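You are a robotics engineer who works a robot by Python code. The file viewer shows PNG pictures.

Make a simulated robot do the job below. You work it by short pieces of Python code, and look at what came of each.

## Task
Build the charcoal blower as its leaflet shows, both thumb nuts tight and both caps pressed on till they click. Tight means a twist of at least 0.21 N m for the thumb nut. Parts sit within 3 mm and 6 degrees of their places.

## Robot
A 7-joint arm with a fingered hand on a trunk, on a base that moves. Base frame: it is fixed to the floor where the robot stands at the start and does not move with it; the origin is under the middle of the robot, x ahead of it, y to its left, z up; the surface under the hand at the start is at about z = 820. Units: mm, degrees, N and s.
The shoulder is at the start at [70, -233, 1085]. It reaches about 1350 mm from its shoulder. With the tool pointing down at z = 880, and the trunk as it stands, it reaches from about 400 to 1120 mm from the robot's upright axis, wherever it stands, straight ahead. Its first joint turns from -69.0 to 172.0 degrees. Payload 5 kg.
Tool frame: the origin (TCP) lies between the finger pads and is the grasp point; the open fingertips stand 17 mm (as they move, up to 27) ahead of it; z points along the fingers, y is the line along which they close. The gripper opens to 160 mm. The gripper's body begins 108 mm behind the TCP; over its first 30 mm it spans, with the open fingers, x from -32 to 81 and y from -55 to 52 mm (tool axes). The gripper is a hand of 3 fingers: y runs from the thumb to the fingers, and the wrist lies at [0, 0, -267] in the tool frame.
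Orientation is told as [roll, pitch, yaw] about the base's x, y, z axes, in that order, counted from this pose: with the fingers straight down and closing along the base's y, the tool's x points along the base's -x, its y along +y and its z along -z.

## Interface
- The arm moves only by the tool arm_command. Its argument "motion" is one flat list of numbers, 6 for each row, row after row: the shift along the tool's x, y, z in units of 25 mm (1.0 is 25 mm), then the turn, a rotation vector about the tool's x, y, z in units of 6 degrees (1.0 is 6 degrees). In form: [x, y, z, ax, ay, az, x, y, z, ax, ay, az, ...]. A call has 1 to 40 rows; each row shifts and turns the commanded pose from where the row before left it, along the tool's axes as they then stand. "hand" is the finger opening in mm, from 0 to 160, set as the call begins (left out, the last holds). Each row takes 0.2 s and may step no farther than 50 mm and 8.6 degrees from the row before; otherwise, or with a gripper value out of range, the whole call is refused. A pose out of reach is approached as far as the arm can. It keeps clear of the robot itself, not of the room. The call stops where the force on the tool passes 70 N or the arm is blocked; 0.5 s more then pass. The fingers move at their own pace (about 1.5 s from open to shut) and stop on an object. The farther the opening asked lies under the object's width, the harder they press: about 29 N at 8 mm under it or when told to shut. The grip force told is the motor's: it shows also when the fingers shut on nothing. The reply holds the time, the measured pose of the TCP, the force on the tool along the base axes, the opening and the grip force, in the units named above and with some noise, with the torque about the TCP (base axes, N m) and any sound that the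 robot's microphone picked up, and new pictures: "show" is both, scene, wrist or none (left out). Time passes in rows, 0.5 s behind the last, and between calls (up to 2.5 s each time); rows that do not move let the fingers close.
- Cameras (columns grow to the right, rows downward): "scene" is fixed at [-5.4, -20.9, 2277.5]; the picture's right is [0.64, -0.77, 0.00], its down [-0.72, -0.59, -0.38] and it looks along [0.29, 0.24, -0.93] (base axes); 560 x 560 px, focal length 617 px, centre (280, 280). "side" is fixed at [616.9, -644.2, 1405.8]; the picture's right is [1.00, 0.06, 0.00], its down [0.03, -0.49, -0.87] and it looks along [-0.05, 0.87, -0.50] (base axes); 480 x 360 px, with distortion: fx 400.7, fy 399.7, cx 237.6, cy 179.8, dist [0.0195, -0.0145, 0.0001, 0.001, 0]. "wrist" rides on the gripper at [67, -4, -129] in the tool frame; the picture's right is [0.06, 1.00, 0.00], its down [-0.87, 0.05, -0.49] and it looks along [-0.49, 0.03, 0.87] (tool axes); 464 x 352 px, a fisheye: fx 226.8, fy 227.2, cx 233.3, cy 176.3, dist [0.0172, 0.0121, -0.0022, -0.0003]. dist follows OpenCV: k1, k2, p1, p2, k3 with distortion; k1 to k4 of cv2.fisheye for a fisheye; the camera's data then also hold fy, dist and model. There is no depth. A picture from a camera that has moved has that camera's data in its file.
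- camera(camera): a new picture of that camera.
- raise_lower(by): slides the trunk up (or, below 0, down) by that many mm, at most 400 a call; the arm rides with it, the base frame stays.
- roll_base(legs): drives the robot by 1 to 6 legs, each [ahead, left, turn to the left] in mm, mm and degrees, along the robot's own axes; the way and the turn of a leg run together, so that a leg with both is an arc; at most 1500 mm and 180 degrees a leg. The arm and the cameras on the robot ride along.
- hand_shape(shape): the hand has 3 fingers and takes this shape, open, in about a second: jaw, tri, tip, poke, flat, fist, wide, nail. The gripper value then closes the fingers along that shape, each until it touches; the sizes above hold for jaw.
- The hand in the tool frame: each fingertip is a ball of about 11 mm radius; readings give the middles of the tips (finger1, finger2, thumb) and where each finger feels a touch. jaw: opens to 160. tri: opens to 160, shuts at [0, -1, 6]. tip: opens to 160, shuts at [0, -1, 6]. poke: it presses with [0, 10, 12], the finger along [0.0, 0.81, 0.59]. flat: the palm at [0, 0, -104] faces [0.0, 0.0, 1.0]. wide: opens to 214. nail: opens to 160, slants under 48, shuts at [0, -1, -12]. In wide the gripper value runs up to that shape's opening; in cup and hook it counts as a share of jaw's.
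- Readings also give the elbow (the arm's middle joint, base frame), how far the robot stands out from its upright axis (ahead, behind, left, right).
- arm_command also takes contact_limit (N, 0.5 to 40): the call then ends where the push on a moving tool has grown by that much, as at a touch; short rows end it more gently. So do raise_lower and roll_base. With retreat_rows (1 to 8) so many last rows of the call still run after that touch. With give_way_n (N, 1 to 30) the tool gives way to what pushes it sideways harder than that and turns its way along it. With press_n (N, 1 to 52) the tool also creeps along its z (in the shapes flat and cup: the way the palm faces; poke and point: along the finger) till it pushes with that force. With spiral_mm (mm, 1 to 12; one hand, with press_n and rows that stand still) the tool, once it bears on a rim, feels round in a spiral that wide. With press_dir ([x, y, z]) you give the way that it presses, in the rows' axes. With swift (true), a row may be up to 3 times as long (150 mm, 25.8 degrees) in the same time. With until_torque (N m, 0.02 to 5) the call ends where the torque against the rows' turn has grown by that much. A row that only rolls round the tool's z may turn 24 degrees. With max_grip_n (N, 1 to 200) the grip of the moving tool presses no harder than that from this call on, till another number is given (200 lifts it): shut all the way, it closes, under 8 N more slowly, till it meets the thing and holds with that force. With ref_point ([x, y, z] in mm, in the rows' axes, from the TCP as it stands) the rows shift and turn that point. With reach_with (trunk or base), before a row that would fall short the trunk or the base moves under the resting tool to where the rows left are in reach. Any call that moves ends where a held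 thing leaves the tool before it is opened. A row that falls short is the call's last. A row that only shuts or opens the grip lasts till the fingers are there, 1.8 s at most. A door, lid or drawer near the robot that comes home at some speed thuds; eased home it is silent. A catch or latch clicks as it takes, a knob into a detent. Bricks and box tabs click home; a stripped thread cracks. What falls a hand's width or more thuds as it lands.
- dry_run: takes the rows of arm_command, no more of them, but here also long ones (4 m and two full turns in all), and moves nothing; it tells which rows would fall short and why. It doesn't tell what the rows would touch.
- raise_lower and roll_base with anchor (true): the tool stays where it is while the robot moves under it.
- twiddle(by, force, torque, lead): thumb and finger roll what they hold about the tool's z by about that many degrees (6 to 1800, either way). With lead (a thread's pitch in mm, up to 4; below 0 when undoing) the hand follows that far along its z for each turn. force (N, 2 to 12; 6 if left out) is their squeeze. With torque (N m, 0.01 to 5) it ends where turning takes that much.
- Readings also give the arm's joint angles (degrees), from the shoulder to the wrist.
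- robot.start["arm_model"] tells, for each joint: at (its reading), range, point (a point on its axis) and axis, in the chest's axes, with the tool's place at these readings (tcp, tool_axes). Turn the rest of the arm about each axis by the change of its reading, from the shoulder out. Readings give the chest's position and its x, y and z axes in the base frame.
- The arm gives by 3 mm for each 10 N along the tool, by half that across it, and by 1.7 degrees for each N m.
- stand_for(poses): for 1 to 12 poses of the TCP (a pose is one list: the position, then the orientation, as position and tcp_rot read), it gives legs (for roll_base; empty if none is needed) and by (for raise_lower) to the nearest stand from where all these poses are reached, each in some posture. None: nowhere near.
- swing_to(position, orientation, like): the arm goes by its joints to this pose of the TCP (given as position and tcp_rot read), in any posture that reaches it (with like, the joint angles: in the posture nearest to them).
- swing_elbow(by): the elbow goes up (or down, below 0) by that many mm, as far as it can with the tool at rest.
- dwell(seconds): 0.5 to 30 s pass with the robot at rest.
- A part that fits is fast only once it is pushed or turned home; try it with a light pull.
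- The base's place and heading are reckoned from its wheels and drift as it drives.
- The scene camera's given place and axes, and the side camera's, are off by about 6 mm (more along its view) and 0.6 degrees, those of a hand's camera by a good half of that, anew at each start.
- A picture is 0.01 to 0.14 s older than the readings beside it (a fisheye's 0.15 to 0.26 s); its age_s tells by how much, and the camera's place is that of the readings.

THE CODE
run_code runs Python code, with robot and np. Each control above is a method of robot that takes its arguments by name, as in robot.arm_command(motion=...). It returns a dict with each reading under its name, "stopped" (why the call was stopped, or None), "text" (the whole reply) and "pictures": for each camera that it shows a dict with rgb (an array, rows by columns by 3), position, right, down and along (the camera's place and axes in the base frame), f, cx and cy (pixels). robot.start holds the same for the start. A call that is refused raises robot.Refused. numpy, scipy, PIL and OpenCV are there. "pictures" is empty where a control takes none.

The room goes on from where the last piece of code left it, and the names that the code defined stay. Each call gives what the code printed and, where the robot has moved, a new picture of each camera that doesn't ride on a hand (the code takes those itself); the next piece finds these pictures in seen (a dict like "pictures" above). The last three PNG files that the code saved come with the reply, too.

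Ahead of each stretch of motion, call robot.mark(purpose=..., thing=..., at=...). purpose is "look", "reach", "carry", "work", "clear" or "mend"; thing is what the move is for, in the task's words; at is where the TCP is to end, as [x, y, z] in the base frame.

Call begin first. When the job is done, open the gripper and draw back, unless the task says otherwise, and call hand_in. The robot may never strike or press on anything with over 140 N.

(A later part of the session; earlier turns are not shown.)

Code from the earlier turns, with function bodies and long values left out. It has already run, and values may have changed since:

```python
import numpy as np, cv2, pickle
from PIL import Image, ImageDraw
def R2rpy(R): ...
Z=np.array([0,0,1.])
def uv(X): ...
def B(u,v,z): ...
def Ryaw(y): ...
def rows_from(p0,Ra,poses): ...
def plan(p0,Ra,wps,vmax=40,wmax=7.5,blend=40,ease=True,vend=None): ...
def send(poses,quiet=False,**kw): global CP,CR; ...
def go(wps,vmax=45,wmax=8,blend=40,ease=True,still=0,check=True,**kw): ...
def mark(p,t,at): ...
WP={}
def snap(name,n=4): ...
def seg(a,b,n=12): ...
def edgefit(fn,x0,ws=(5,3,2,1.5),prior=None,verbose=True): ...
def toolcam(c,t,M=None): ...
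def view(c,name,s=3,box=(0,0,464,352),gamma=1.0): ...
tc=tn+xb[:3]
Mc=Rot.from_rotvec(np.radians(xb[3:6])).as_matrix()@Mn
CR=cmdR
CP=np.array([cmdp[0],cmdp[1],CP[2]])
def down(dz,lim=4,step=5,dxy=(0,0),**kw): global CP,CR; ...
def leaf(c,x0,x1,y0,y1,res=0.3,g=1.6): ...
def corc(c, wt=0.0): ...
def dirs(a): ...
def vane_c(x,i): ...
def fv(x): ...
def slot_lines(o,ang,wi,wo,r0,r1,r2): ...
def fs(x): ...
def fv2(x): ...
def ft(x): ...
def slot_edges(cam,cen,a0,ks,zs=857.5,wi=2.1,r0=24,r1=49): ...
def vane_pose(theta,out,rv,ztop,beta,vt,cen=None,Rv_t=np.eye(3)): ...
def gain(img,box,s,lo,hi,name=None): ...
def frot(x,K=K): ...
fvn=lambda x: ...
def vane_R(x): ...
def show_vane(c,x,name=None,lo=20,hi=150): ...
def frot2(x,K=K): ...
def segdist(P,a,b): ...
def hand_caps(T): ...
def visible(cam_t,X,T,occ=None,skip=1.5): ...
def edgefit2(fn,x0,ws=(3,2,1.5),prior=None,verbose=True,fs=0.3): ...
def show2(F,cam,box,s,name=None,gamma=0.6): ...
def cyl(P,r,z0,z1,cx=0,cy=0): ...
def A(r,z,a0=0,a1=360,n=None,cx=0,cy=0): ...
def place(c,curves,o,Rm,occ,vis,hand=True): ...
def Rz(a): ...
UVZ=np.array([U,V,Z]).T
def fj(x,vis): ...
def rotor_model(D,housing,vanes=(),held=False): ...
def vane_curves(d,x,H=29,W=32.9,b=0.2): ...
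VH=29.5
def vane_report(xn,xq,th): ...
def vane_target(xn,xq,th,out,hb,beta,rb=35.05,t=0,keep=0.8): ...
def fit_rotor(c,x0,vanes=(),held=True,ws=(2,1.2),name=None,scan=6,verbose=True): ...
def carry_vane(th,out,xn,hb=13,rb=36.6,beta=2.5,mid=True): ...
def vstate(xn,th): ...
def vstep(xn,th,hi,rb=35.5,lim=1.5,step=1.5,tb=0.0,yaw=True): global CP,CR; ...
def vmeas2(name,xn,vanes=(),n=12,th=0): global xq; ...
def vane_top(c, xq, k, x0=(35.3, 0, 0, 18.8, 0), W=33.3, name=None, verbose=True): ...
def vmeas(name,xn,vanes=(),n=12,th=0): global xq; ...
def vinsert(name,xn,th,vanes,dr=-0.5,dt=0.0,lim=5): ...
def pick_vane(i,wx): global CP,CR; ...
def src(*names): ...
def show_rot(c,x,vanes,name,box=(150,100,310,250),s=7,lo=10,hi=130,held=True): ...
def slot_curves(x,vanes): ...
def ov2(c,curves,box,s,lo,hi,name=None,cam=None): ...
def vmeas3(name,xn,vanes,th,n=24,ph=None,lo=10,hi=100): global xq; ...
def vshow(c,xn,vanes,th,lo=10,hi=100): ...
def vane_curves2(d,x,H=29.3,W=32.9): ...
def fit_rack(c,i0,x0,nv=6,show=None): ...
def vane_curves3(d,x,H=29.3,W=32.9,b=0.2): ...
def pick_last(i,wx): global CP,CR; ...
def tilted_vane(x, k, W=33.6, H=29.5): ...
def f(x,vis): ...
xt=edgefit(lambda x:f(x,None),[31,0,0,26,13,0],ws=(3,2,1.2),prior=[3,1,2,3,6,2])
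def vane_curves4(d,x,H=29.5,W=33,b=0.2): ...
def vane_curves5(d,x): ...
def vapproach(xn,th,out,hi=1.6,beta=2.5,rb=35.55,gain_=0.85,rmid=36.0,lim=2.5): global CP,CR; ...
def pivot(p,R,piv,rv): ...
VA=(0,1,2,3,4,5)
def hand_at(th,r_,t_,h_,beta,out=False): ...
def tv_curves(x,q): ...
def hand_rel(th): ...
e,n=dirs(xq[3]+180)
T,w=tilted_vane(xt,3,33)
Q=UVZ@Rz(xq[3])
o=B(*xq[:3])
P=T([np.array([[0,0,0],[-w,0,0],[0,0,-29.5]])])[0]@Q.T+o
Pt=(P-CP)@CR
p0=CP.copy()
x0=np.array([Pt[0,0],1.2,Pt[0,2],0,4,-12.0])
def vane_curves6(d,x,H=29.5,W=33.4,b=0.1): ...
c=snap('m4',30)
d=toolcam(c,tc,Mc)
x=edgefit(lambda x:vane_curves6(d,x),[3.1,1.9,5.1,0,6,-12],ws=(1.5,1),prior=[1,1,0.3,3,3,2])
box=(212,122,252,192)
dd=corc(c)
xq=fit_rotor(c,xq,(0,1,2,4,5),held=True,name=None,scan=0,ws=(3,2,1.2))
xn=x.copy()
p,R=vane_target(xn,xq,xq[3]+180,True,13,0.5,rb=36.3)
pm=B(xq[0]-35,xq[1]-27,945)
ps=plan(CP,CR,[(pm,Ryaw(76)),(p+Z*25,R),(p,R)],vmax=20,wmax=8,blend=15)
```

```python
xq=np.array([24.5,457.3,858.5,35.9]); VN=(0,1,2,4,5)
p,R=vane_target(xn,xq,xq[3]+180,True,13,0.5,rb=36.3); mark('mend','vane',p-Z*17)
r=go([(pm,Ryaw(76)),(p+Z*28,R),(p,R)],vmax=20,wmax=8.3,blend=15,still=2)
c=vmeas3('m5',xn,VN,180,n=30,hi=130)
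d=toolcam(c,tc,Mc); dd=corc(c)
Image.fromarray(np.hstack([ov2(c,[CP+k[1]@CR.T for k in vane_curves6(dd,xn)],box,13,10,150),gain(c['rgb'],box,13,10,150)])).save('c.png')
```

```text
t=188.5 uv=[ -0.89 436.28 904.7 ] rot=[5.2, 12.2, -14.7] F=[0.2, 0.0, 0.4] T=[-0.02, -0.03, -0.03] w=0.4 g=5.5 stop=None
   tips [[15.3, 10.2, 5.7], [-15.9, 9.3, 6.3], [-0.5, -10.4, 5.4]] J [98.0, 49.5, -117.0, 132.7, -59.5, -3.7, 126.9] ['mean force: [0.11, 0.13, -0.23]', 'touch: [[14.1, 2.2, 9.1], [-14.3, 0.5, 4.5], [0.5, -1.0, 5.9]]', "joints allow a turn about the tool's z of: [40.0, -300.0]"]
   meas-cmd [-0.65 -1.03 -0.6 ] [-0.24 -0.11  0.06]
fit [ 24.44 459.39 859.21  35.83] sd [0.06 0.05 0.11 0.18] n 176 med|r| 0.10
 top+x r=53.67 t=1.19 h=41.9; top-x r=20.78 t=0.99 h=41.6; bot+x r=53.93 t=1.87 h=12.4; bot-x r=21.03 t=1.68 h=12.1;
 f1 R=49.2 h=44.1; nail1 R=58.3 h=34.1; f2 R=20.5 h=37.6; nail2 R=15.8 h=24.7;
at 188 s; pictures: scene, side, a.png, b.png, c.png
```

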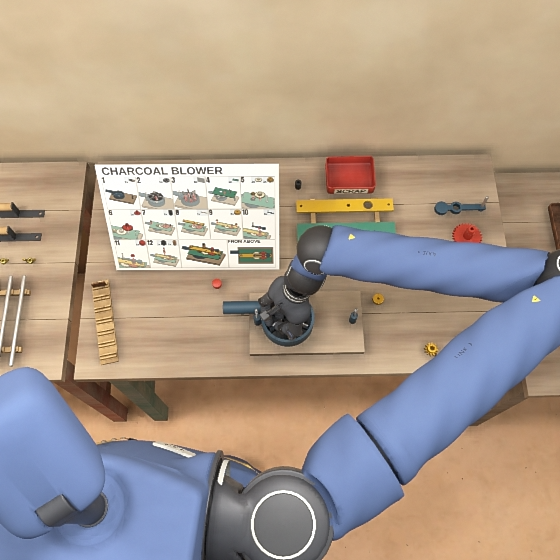

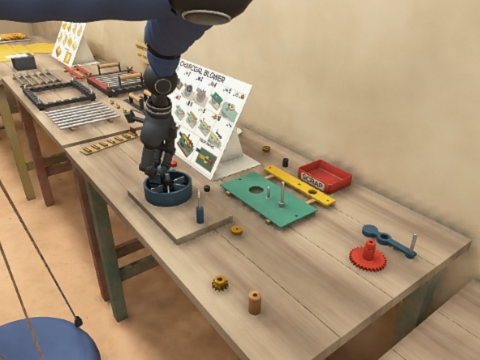

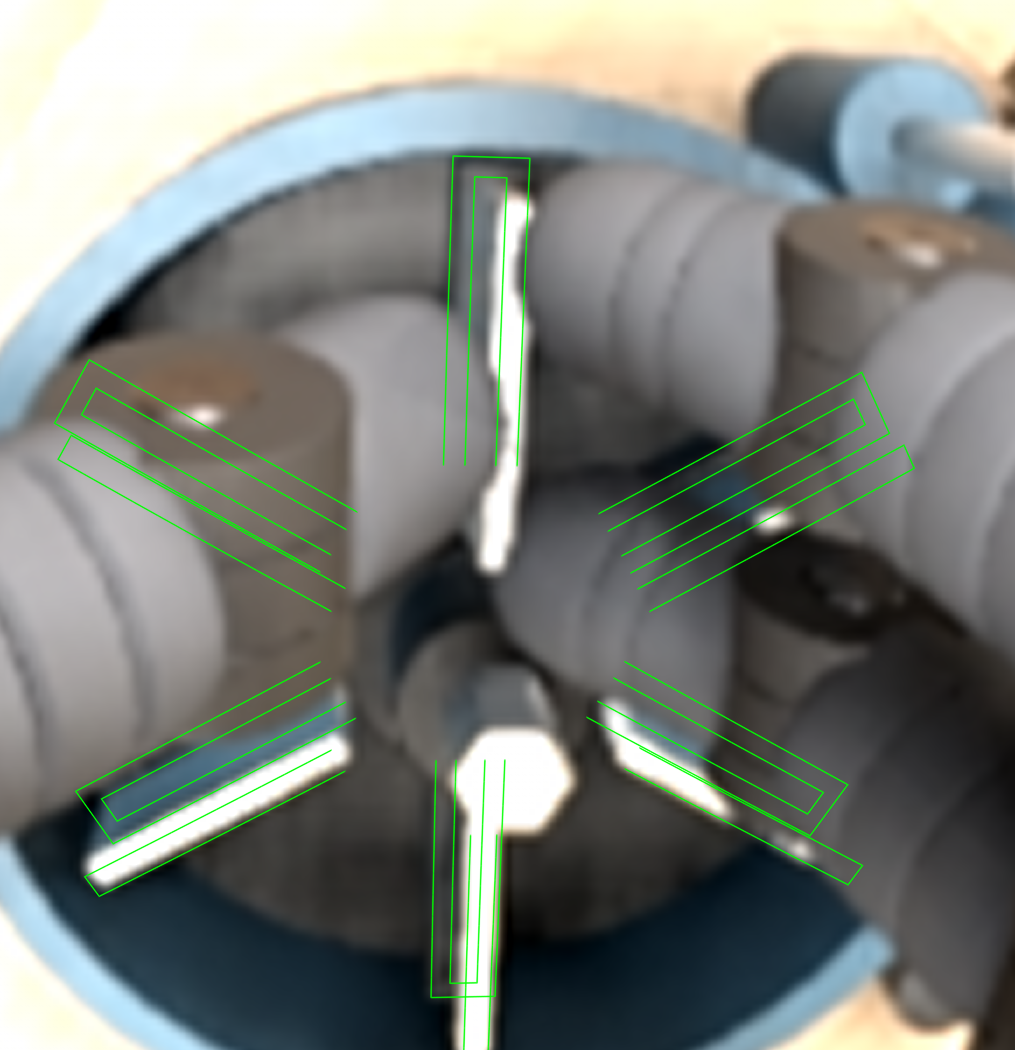

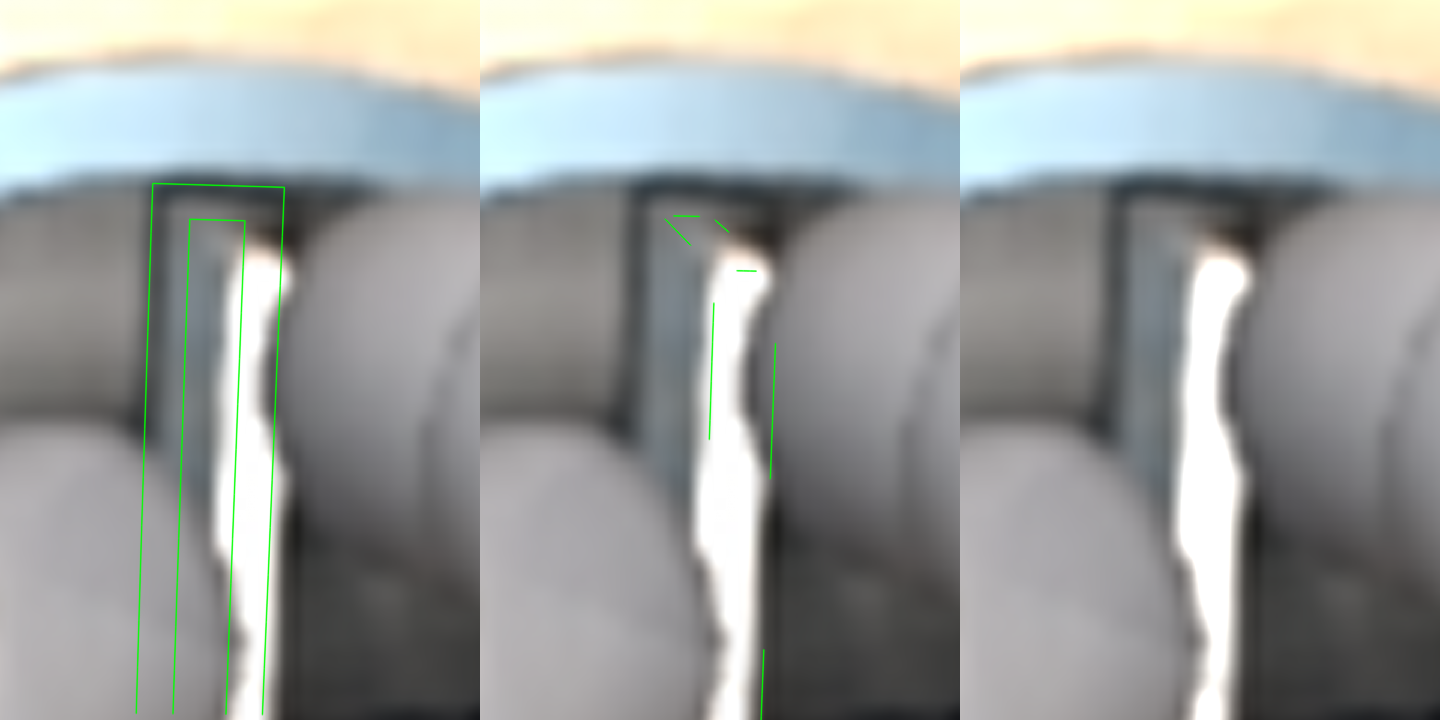

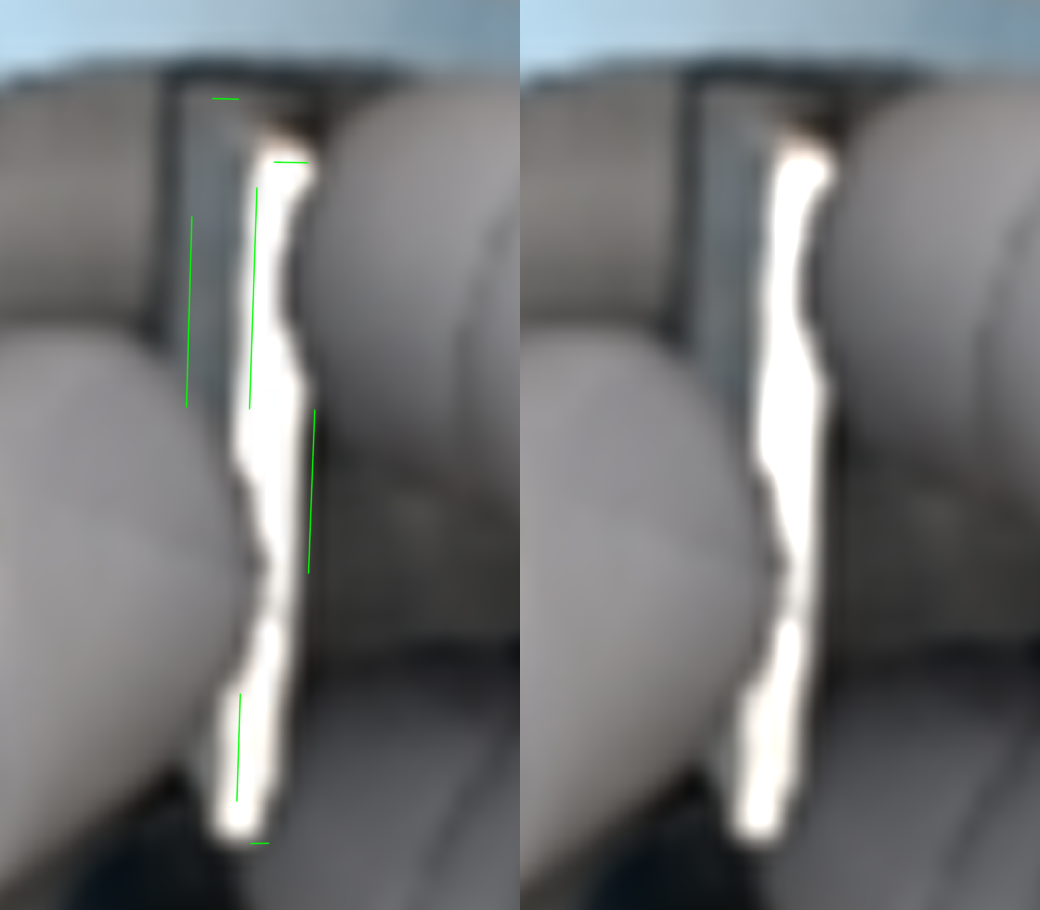

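```python
x0=xn.copy(); x0[:4]=[3.4,1.35,5.8,1.6]; x0[4]=6.5
x=edgefit(lambda x:vane_curves6(d,x)[:6],x0,ws=(1.5,1),prior=[1,1,0.3,3,3,0.2])
Image.fromarray(np.hstack([ov2(c,[CP+k[1]@CR.T for k in vane_curves6(dd,x)],box,13,10,255),ov2(c,[CP+k[1]@CR.T for k in vane_curves6(dd,x)],box,13,35,95),gain(c['rgb'],box,13,35,95)])).save('c.png')
vane_report(x,xq,xq[3]+180)
```

```text
fit [  4.38   1.26   3.93   1.3    6.91 -11.89] sd [0.27 0.04 0.56 0.28 0.2  0.2 ] n 45 med|r| 0.09
 top+x r=54.48 t=1.56 h=43.5; top-x r=21.58 t=2.10 h=43.2; bot+x r=54.76 t=2.45 h=14.0; bot-x r=21.87 t=2.99 h=13.7;
 f1 R=49.2 h=44.1; nail1 R=58.3 h=34.1; f2 R=20.5 h=37.6; nail2 R=15.8 h=24.7;
at 188 s; pictures: c.png
```

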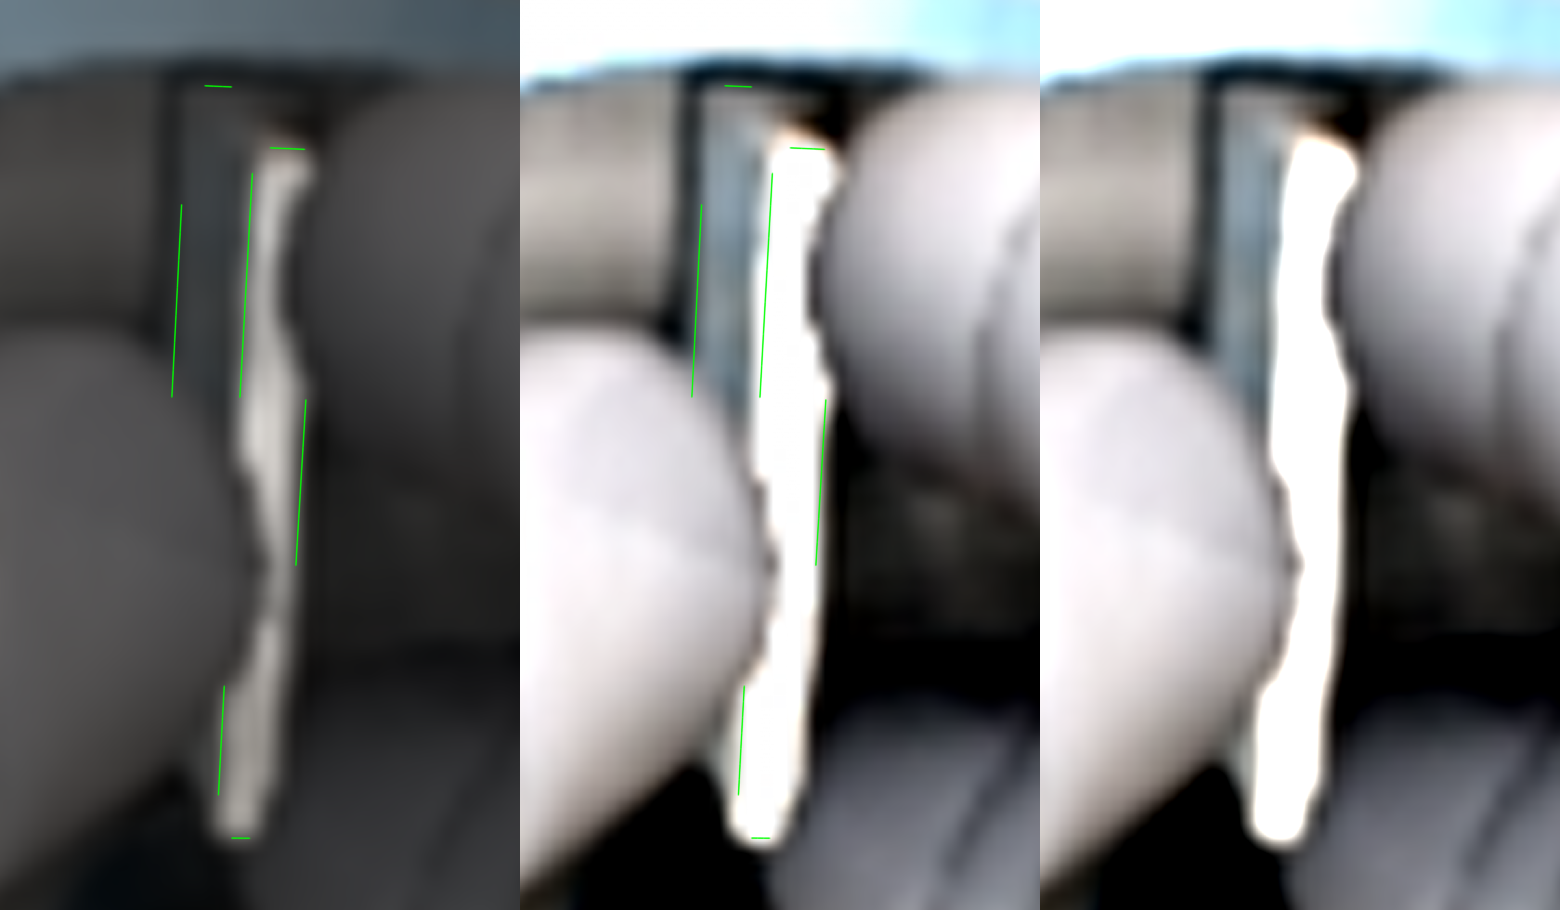

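```python
x=edgefit(lambda x:vane_curves6(d,x)[:6],[3.6,1.25,5.4,1.3,6.9,-12],ws=(1.2,1),prior=[1,1,0.02,3,3,0.05]); xn=x.copy(); vane_report(xn,xq,xq[3]+180)
r=vapproach(xn,180,True,hi=1.6,beta=0.3,rb=35.45,rmid=36.2,gain_=0.9)
c=vmeas3('m6',xn,VN,180,n=30,hi=110)
d=toolcam(c,tc,Mc); dd=corc(c)
x=edgefit(lambda x:vane_curves6(d,x)[:6],xn,ws=(1.5,1),prior=[1,1,0.02,3,3,0.05]); vane_report(x,xq,xq[3]+180)
Image.fromarray(np.hstack([ov2(c,[CP+k[1]@CR.T for k in vane_curves6(dd,x)],box,13,10,255),ov2(c,[CP+k[1]@CR.T for k in vane_curves6(dd,x)],box,13,20,95),gain(c['rgb'],box,13,20,95)])).save('c.png')
```

```text
fit [  3.66   1.28   5.4    1.28   6.98 -12.  ] sd [0.13 0.04 0.02 0.27 0.2  0.05] n 46 med|r| 0.10
 top+x r=54.09 t=1.41 h=41.9; top-x r=21.20 t=1.93 h=41.6; bot+x r=54.32 t=2.33 h=12.4; bot-x r=21.42 t=2.85 h=12.1;
 f1 R=49.2 h=44.1; nail1 R=58.3 h=34.1; f2 R=20.5 h=37.6; nail2 R=15.8 h=24.7;
t=190.0 uv=[ -0.24 439.75 895.9 ] rot=[5.7, 12.1, -13.3] F=[-0.3, 0.8, 0.0] T=[0.02, -0.03, 0.0] w=0.4 g=5.2 stop=None
   tips [[15.3, 10.2, 5.7], [-15.9, 9.3, 6.3], [-0.5, -10.4, 5.4]] J [97.0, 49.3, -117.2, 131.7, -59.0, -4.4, 124.7] ['mean force: [-0.26, 0.2, -0.04]', 'touch: [[13.9, 2.3, 9.5], [-15.4, 2.1, 5.2], [0.3, -1.2, 5.8]]', "joints allow a turn about the tool's z of: [50.0, -300.0]"]
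   meas-cmd [-0.64 -0.71  1.17] [-0.18 -0.1   0.16]
fit [ 24.59 458.71 858.5   35.75] sd [0.06 0.04 0.08 0.2 ] n 185 med|r| 0.10
 top+x r=51.48 t=-0.93 h=32.0; top-x r=18.58 t=-1.14 h=31.8; bot+x r=51.62 t=-0.23 h=2.5; bot-x r=18.72 t=-0.44 h=2.3;
 f1 R=47.2 h=34.2; nail1 R=56.0 h=24.2; f2 R=19.6 h=27.9; nail2 R=15.0 h=14.9;
fit [  3.78   1.28   5.4    1.26   7.23 -12.01] sd [0.15 0.04 0.02 0.27 0.22 0.05] n 46 med|r| 0.10
 top+x r=51.59 t=-0.91 h=32.0; top-x r=18.70 t=-1.16 h=31.8; bot+x r=51.73 t=-0.08 h=2.5; bot-x r=18.83 t=-0.33 h=2.3;
 f1 R=47.2 h=34.2; nail1 R=56.0 h=24.2; f2 R=19.6 h=27.9; nail2 R=15.0 h=14.9;
at 190 s; pictures: scene, side, a.png, b.png, c.png
```

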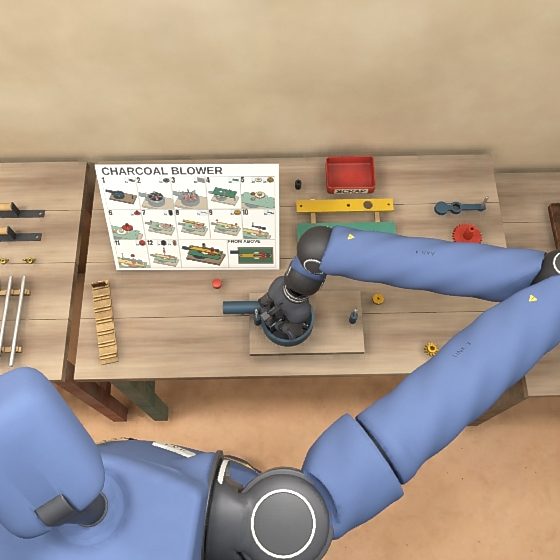

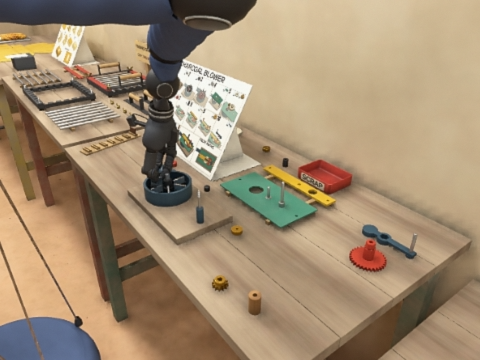

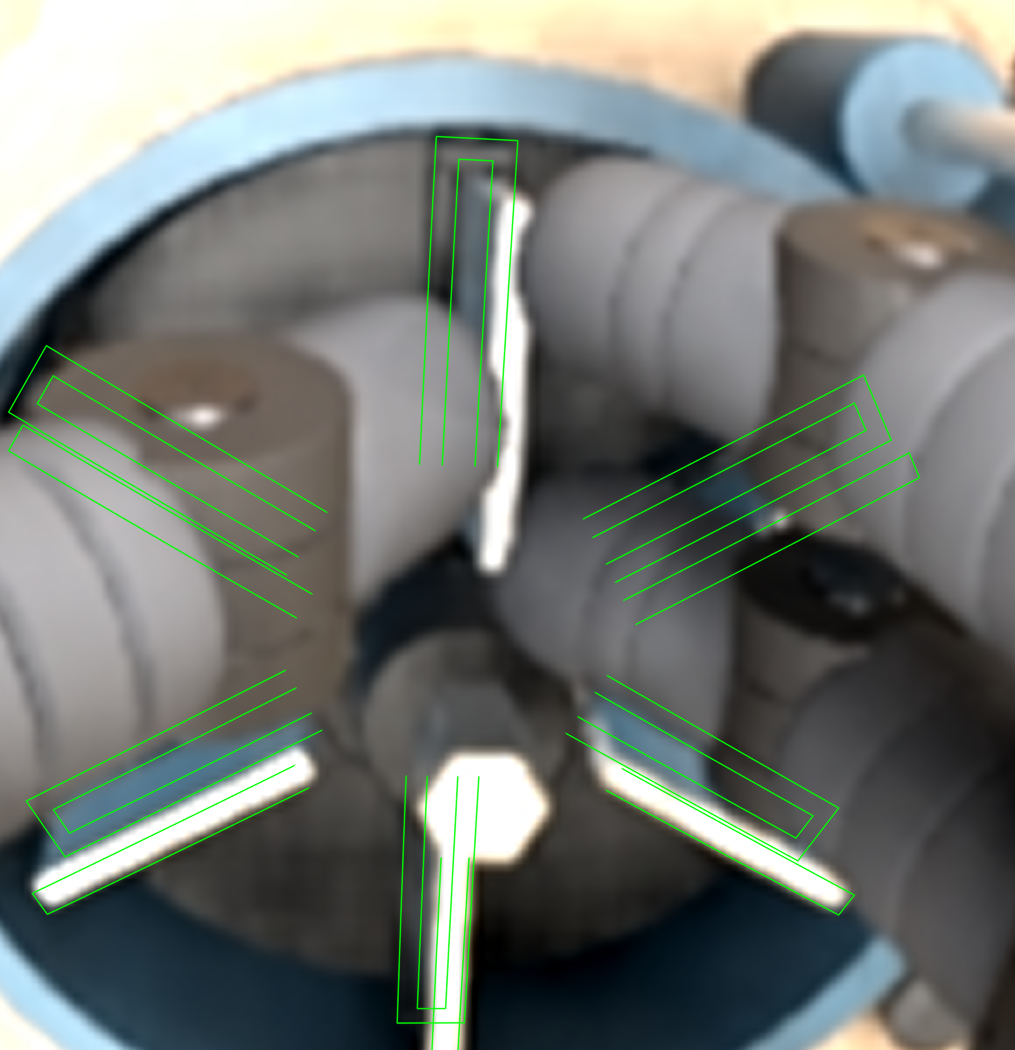

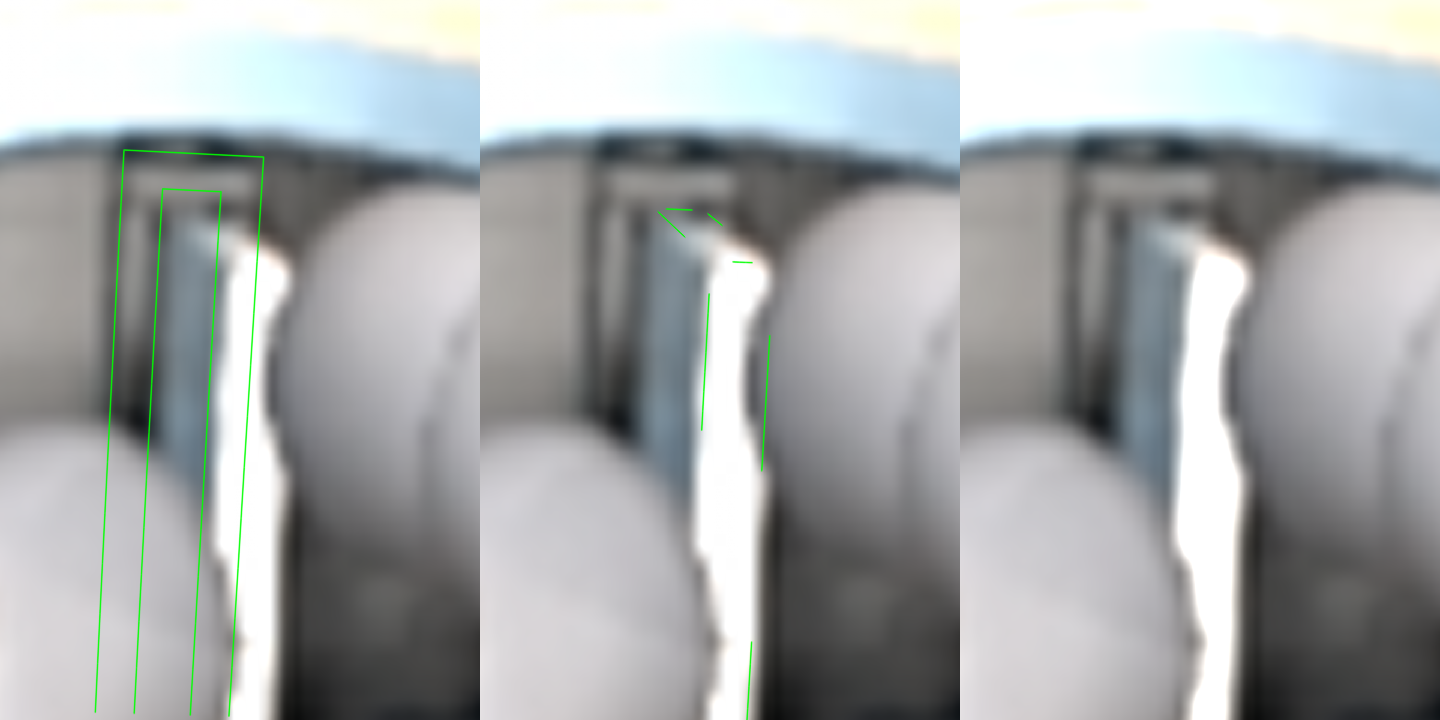

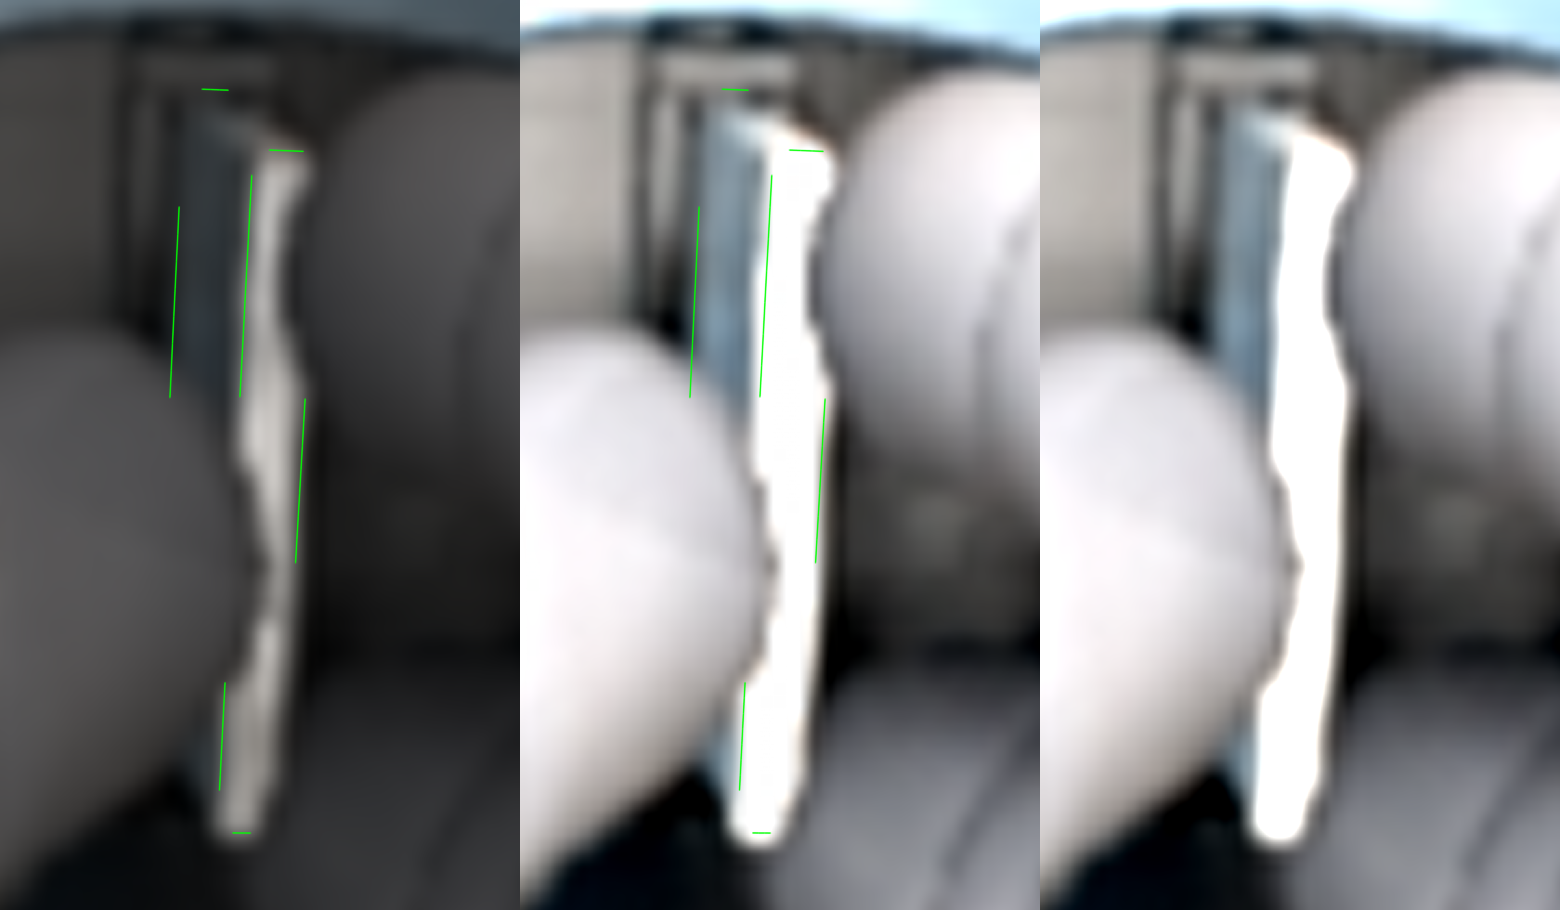

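```python
xn=x.copy(); xn[5]=-13.5; vane_report(xn,xq,xq[3]+180)
e,n=dirs(xq[3]+180)
r=down(7.0,lim=5,step=1.4,dxy=tuple(uv(0.15*n+0.3*e)[:2]))
c=vmeas3('m7',xn,VN,180,n=16,hi=110)
Image.fromarray(np.hstack([gain(WP[k]['rgb'],box,13,10,180) for k in ('m6','m7')])).save('c.png')
```

```text
top+x r=51.59 t=-0.90 h=31.6; top-x r=18.70 t=-1.17 h=32.3; bot+x r=50.96 t=-0.07 h=2.1; bot-x r=18.07 t=-0.35 h=2.8;
 f1 R=47.2 h=34.2; nail1 R=56.0 h=24.2; f2 R=19.6 h=27.9; nail2 R=15.0 h=14.9;
t=191.5 uv=[ -0.73 438.99 887.5 ] rot=[5.7, 12.0, -13.2] F=[-1.1, 0.2, 1.0] T=[0.02, 0.01, 0.01] w=0.5 g=6.4 stop=None
   tips [[15.3, 10.2, 5.7], [-15.9, 9.3, 6.3], [-0.5, -10.4, 5.4]] J [96.2, 49.2, -117.3, 131.4, -58.7, -5.1, 124.2] ['touch: [[14.9, 2.1, 8.8], [-17.8, 6.0, 6.6], [-0.5, -1.5, 5.8]]', "joints allow a turn about the tool's z of: [50.0, -290.0]"]
   meas-cmd [-0.98 -1.17 -0.23] [-0.21 -0.2   0.26]
fit [ 24.75 458.54 857.84  35.54] sd [0.05 0.04 0.08 0.22] n 198 med|r| 0.13
 top+x r=51.92 t=-0.78 h=25.2; top-x r=19.03 t=-1.18 h=25.9; bot+x r=51.29 t=0.04 h=-4.3; bot-x r=18.40 t=-0.36 h=-3.6;
 f1 R=47.5 h=27.9; nail1 R=56.4 h=17.9; f2 R=19.9 h=21.5; nail2 R=15.3 h=8.6;
at 192 s; pictures: scene, side, a.png, b.png, c.png
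```

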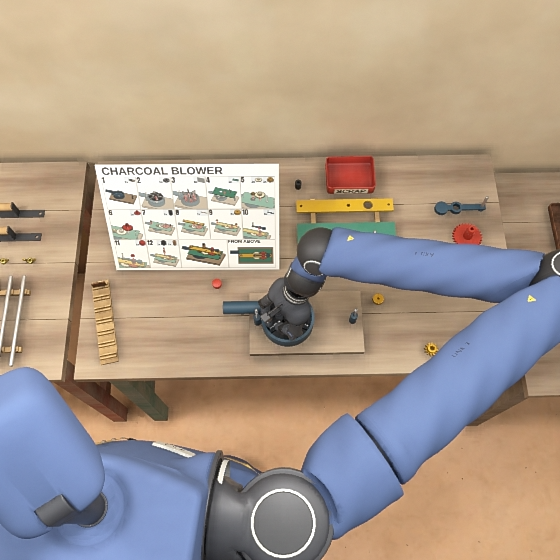

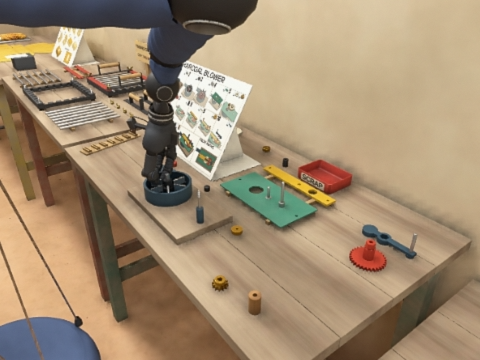

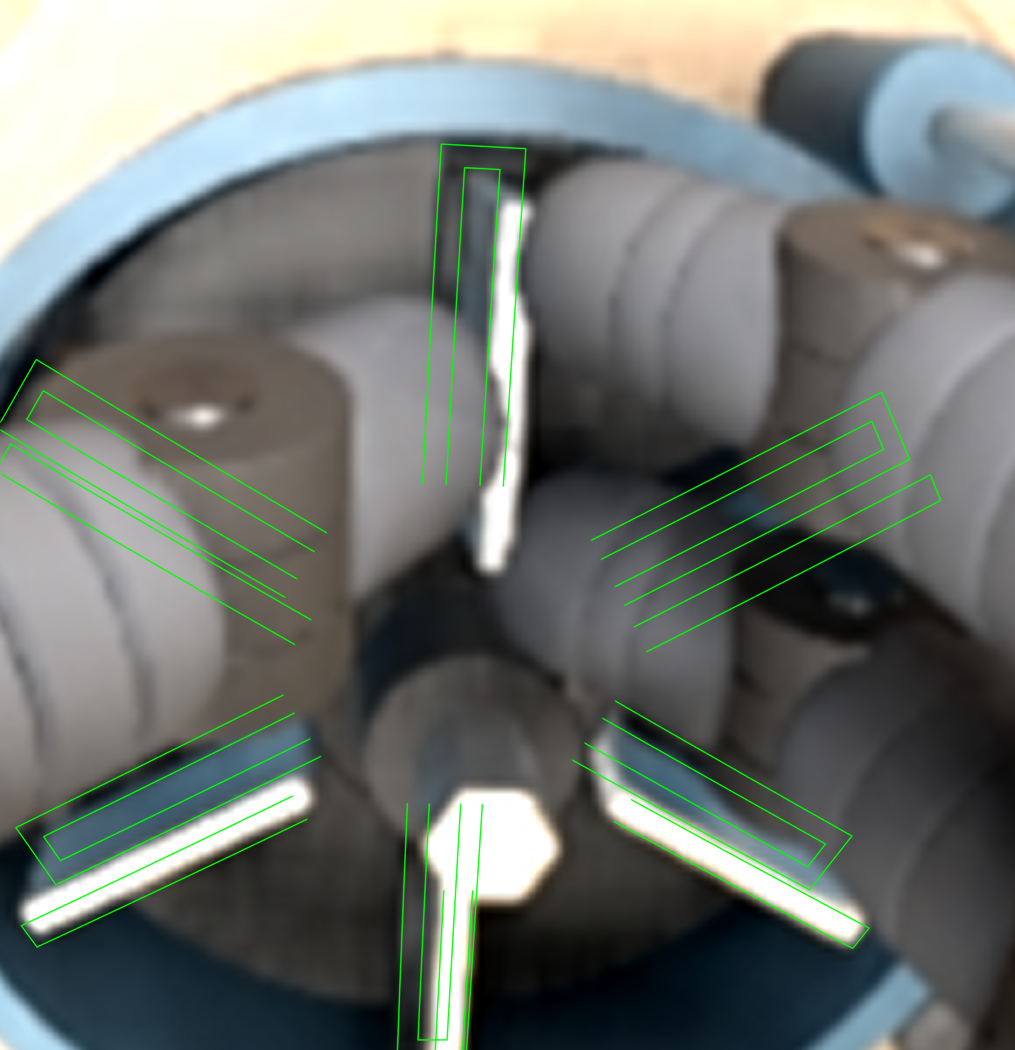

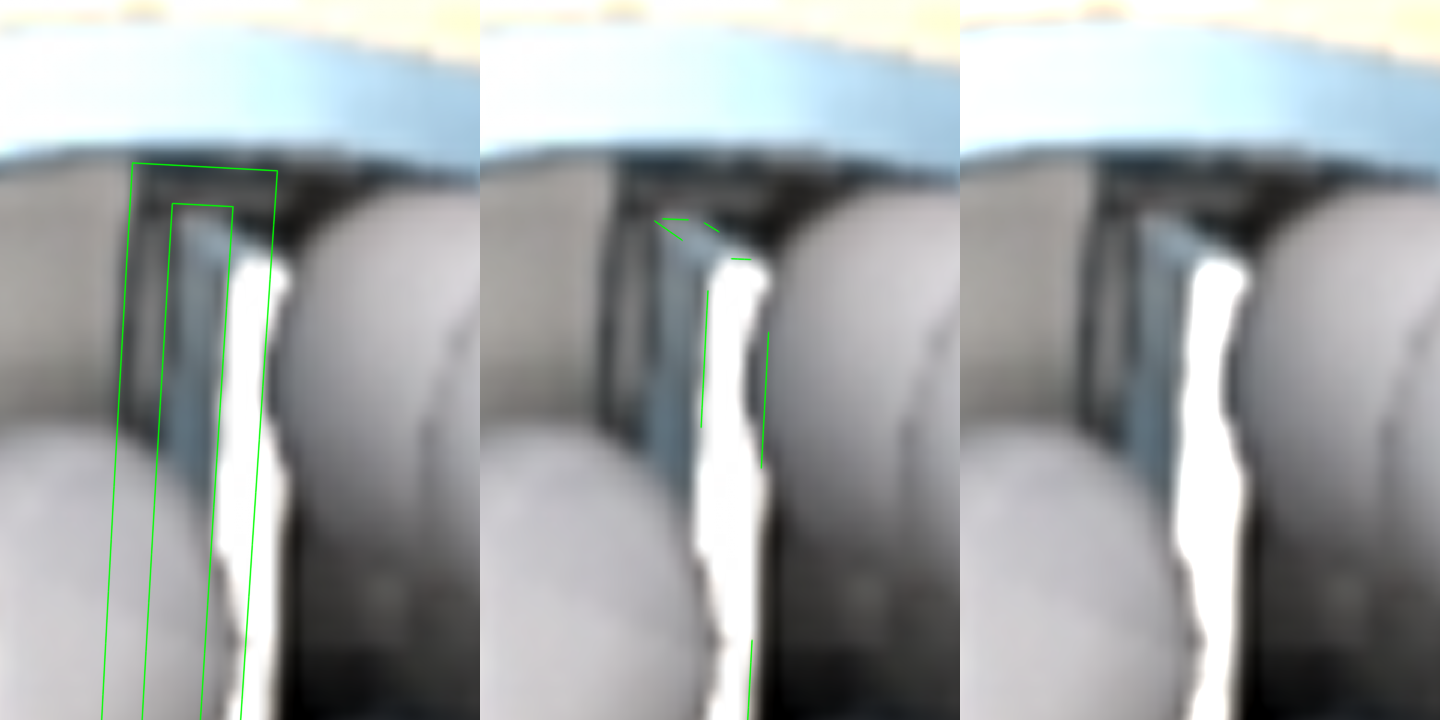

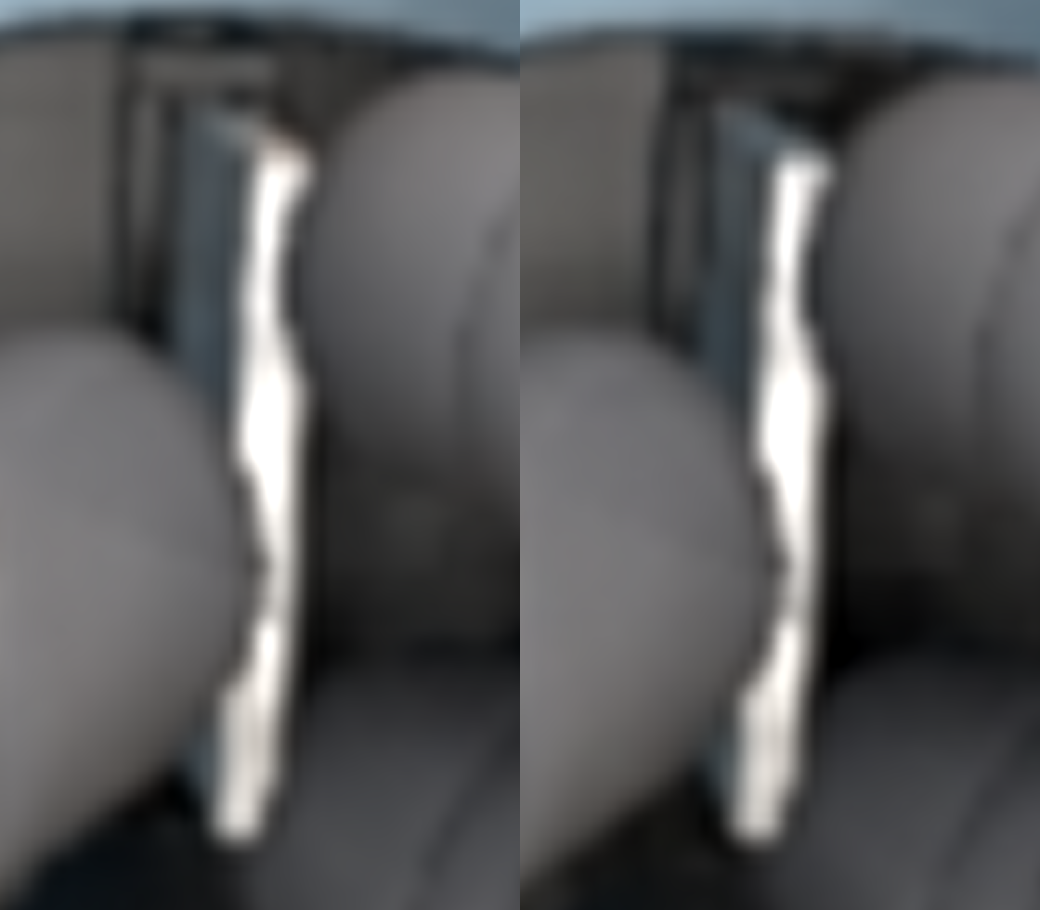

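```python
mark('clear','vane',CP+Z*70)
r=send([(CP,CR),(CP,CR)],hand=5)
c=snap('m8',8); gain(c['rgb'],(160,105,305,255),6,10,200,'b.png')
p0=CP.copy(); up=-CR[:,2]*0.0+Z
r=go([(p0+Z*22,CR),(p0+Z*62,Ryaw(5))],vmax=14,wmax=6,blend=10,still=2)
c=snap('m9',16)
xq=fit_rotor(c,xq,VA,held=False,name=None,scan=0,ws=(3,2,1.2)); ov2(c,slot_curves(xq,VA),(160,60,310,210),7,10,220,'a.png'); view(c,'c.png',2.5)
for k in VA: print(k,vane_top(c,xq,k,W=33.8,verbose=False))
```

```text
t=192.6 uv=[ -0.43 438.88 887.1 ] rot=[5.7, 12.0, -13.3] F=[-0.3, 0.4, 0.1] T=[-0.01, -0.02, 0.01] w=4.2 g=0.0 stop=None
   tips [[14.0, 11.7, 7.0], [-15.2, 12.2, 4.9], [0.7, -13.0, 4.7]] J [96.2, 49.2, -117.3, 131.4, -58.7, -5.1, 124.2] ['mean force: [-0.56, 0.28, 0.8]', 'touch: [-, [-24.5, 15.4, 6.3], -]', "joints allow a turn about the tool's z of: [50.0, -290.0]"]
   meas-cmd [-0.68 -1.28 -0.63] [-0.21 -0.2   0.16]
t=194.7 uv=[  0.19 437.59 948.7 ] rot=[-0.2, 0.0, 5.2] F=[-0.5, -0.6, 0.4] T=[-0.01, -0.01, -0.05] w=5.5 g=0.1 stop=None
   tips [[14.8, 12.6, 5.7], [-14.8, 12.7, 6.7], [-0.3, -14.1, 5.0]] J [104.3, 39.5, -116.8, 136.2, -70.3, -4.9, 120.9] ['mean force: [-0.19, -0.38, 0.03]', "joints allow a turn about the tool's z of: [50.0, -290.0]"]
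   meas-cmd [-0.06 -2.57 -1.03] [-0.2  -0.02  0.2 ]
fit [ 24.56 459.15 858.56  32.61] sd [0.08 0.05 0.15 0.2 ] n 160 med|r| 0.13
0 [35.3  0.   0.  18.8  0. ]
1 [34.05 -0.06 -0.36 18.27 -0.  ]
2 [34.58  0.13 -0.09 18.25 -0.  ]
3 [36.68  0.93  0.1  24.84 -0.01]
4 [37.09 -8.8  -0.17 44.38  0.  ]
5 [35.3  0.   0.  18.8  0. ]
at 195 s; pictures: scene, side, b.png, a.png, c.png
```

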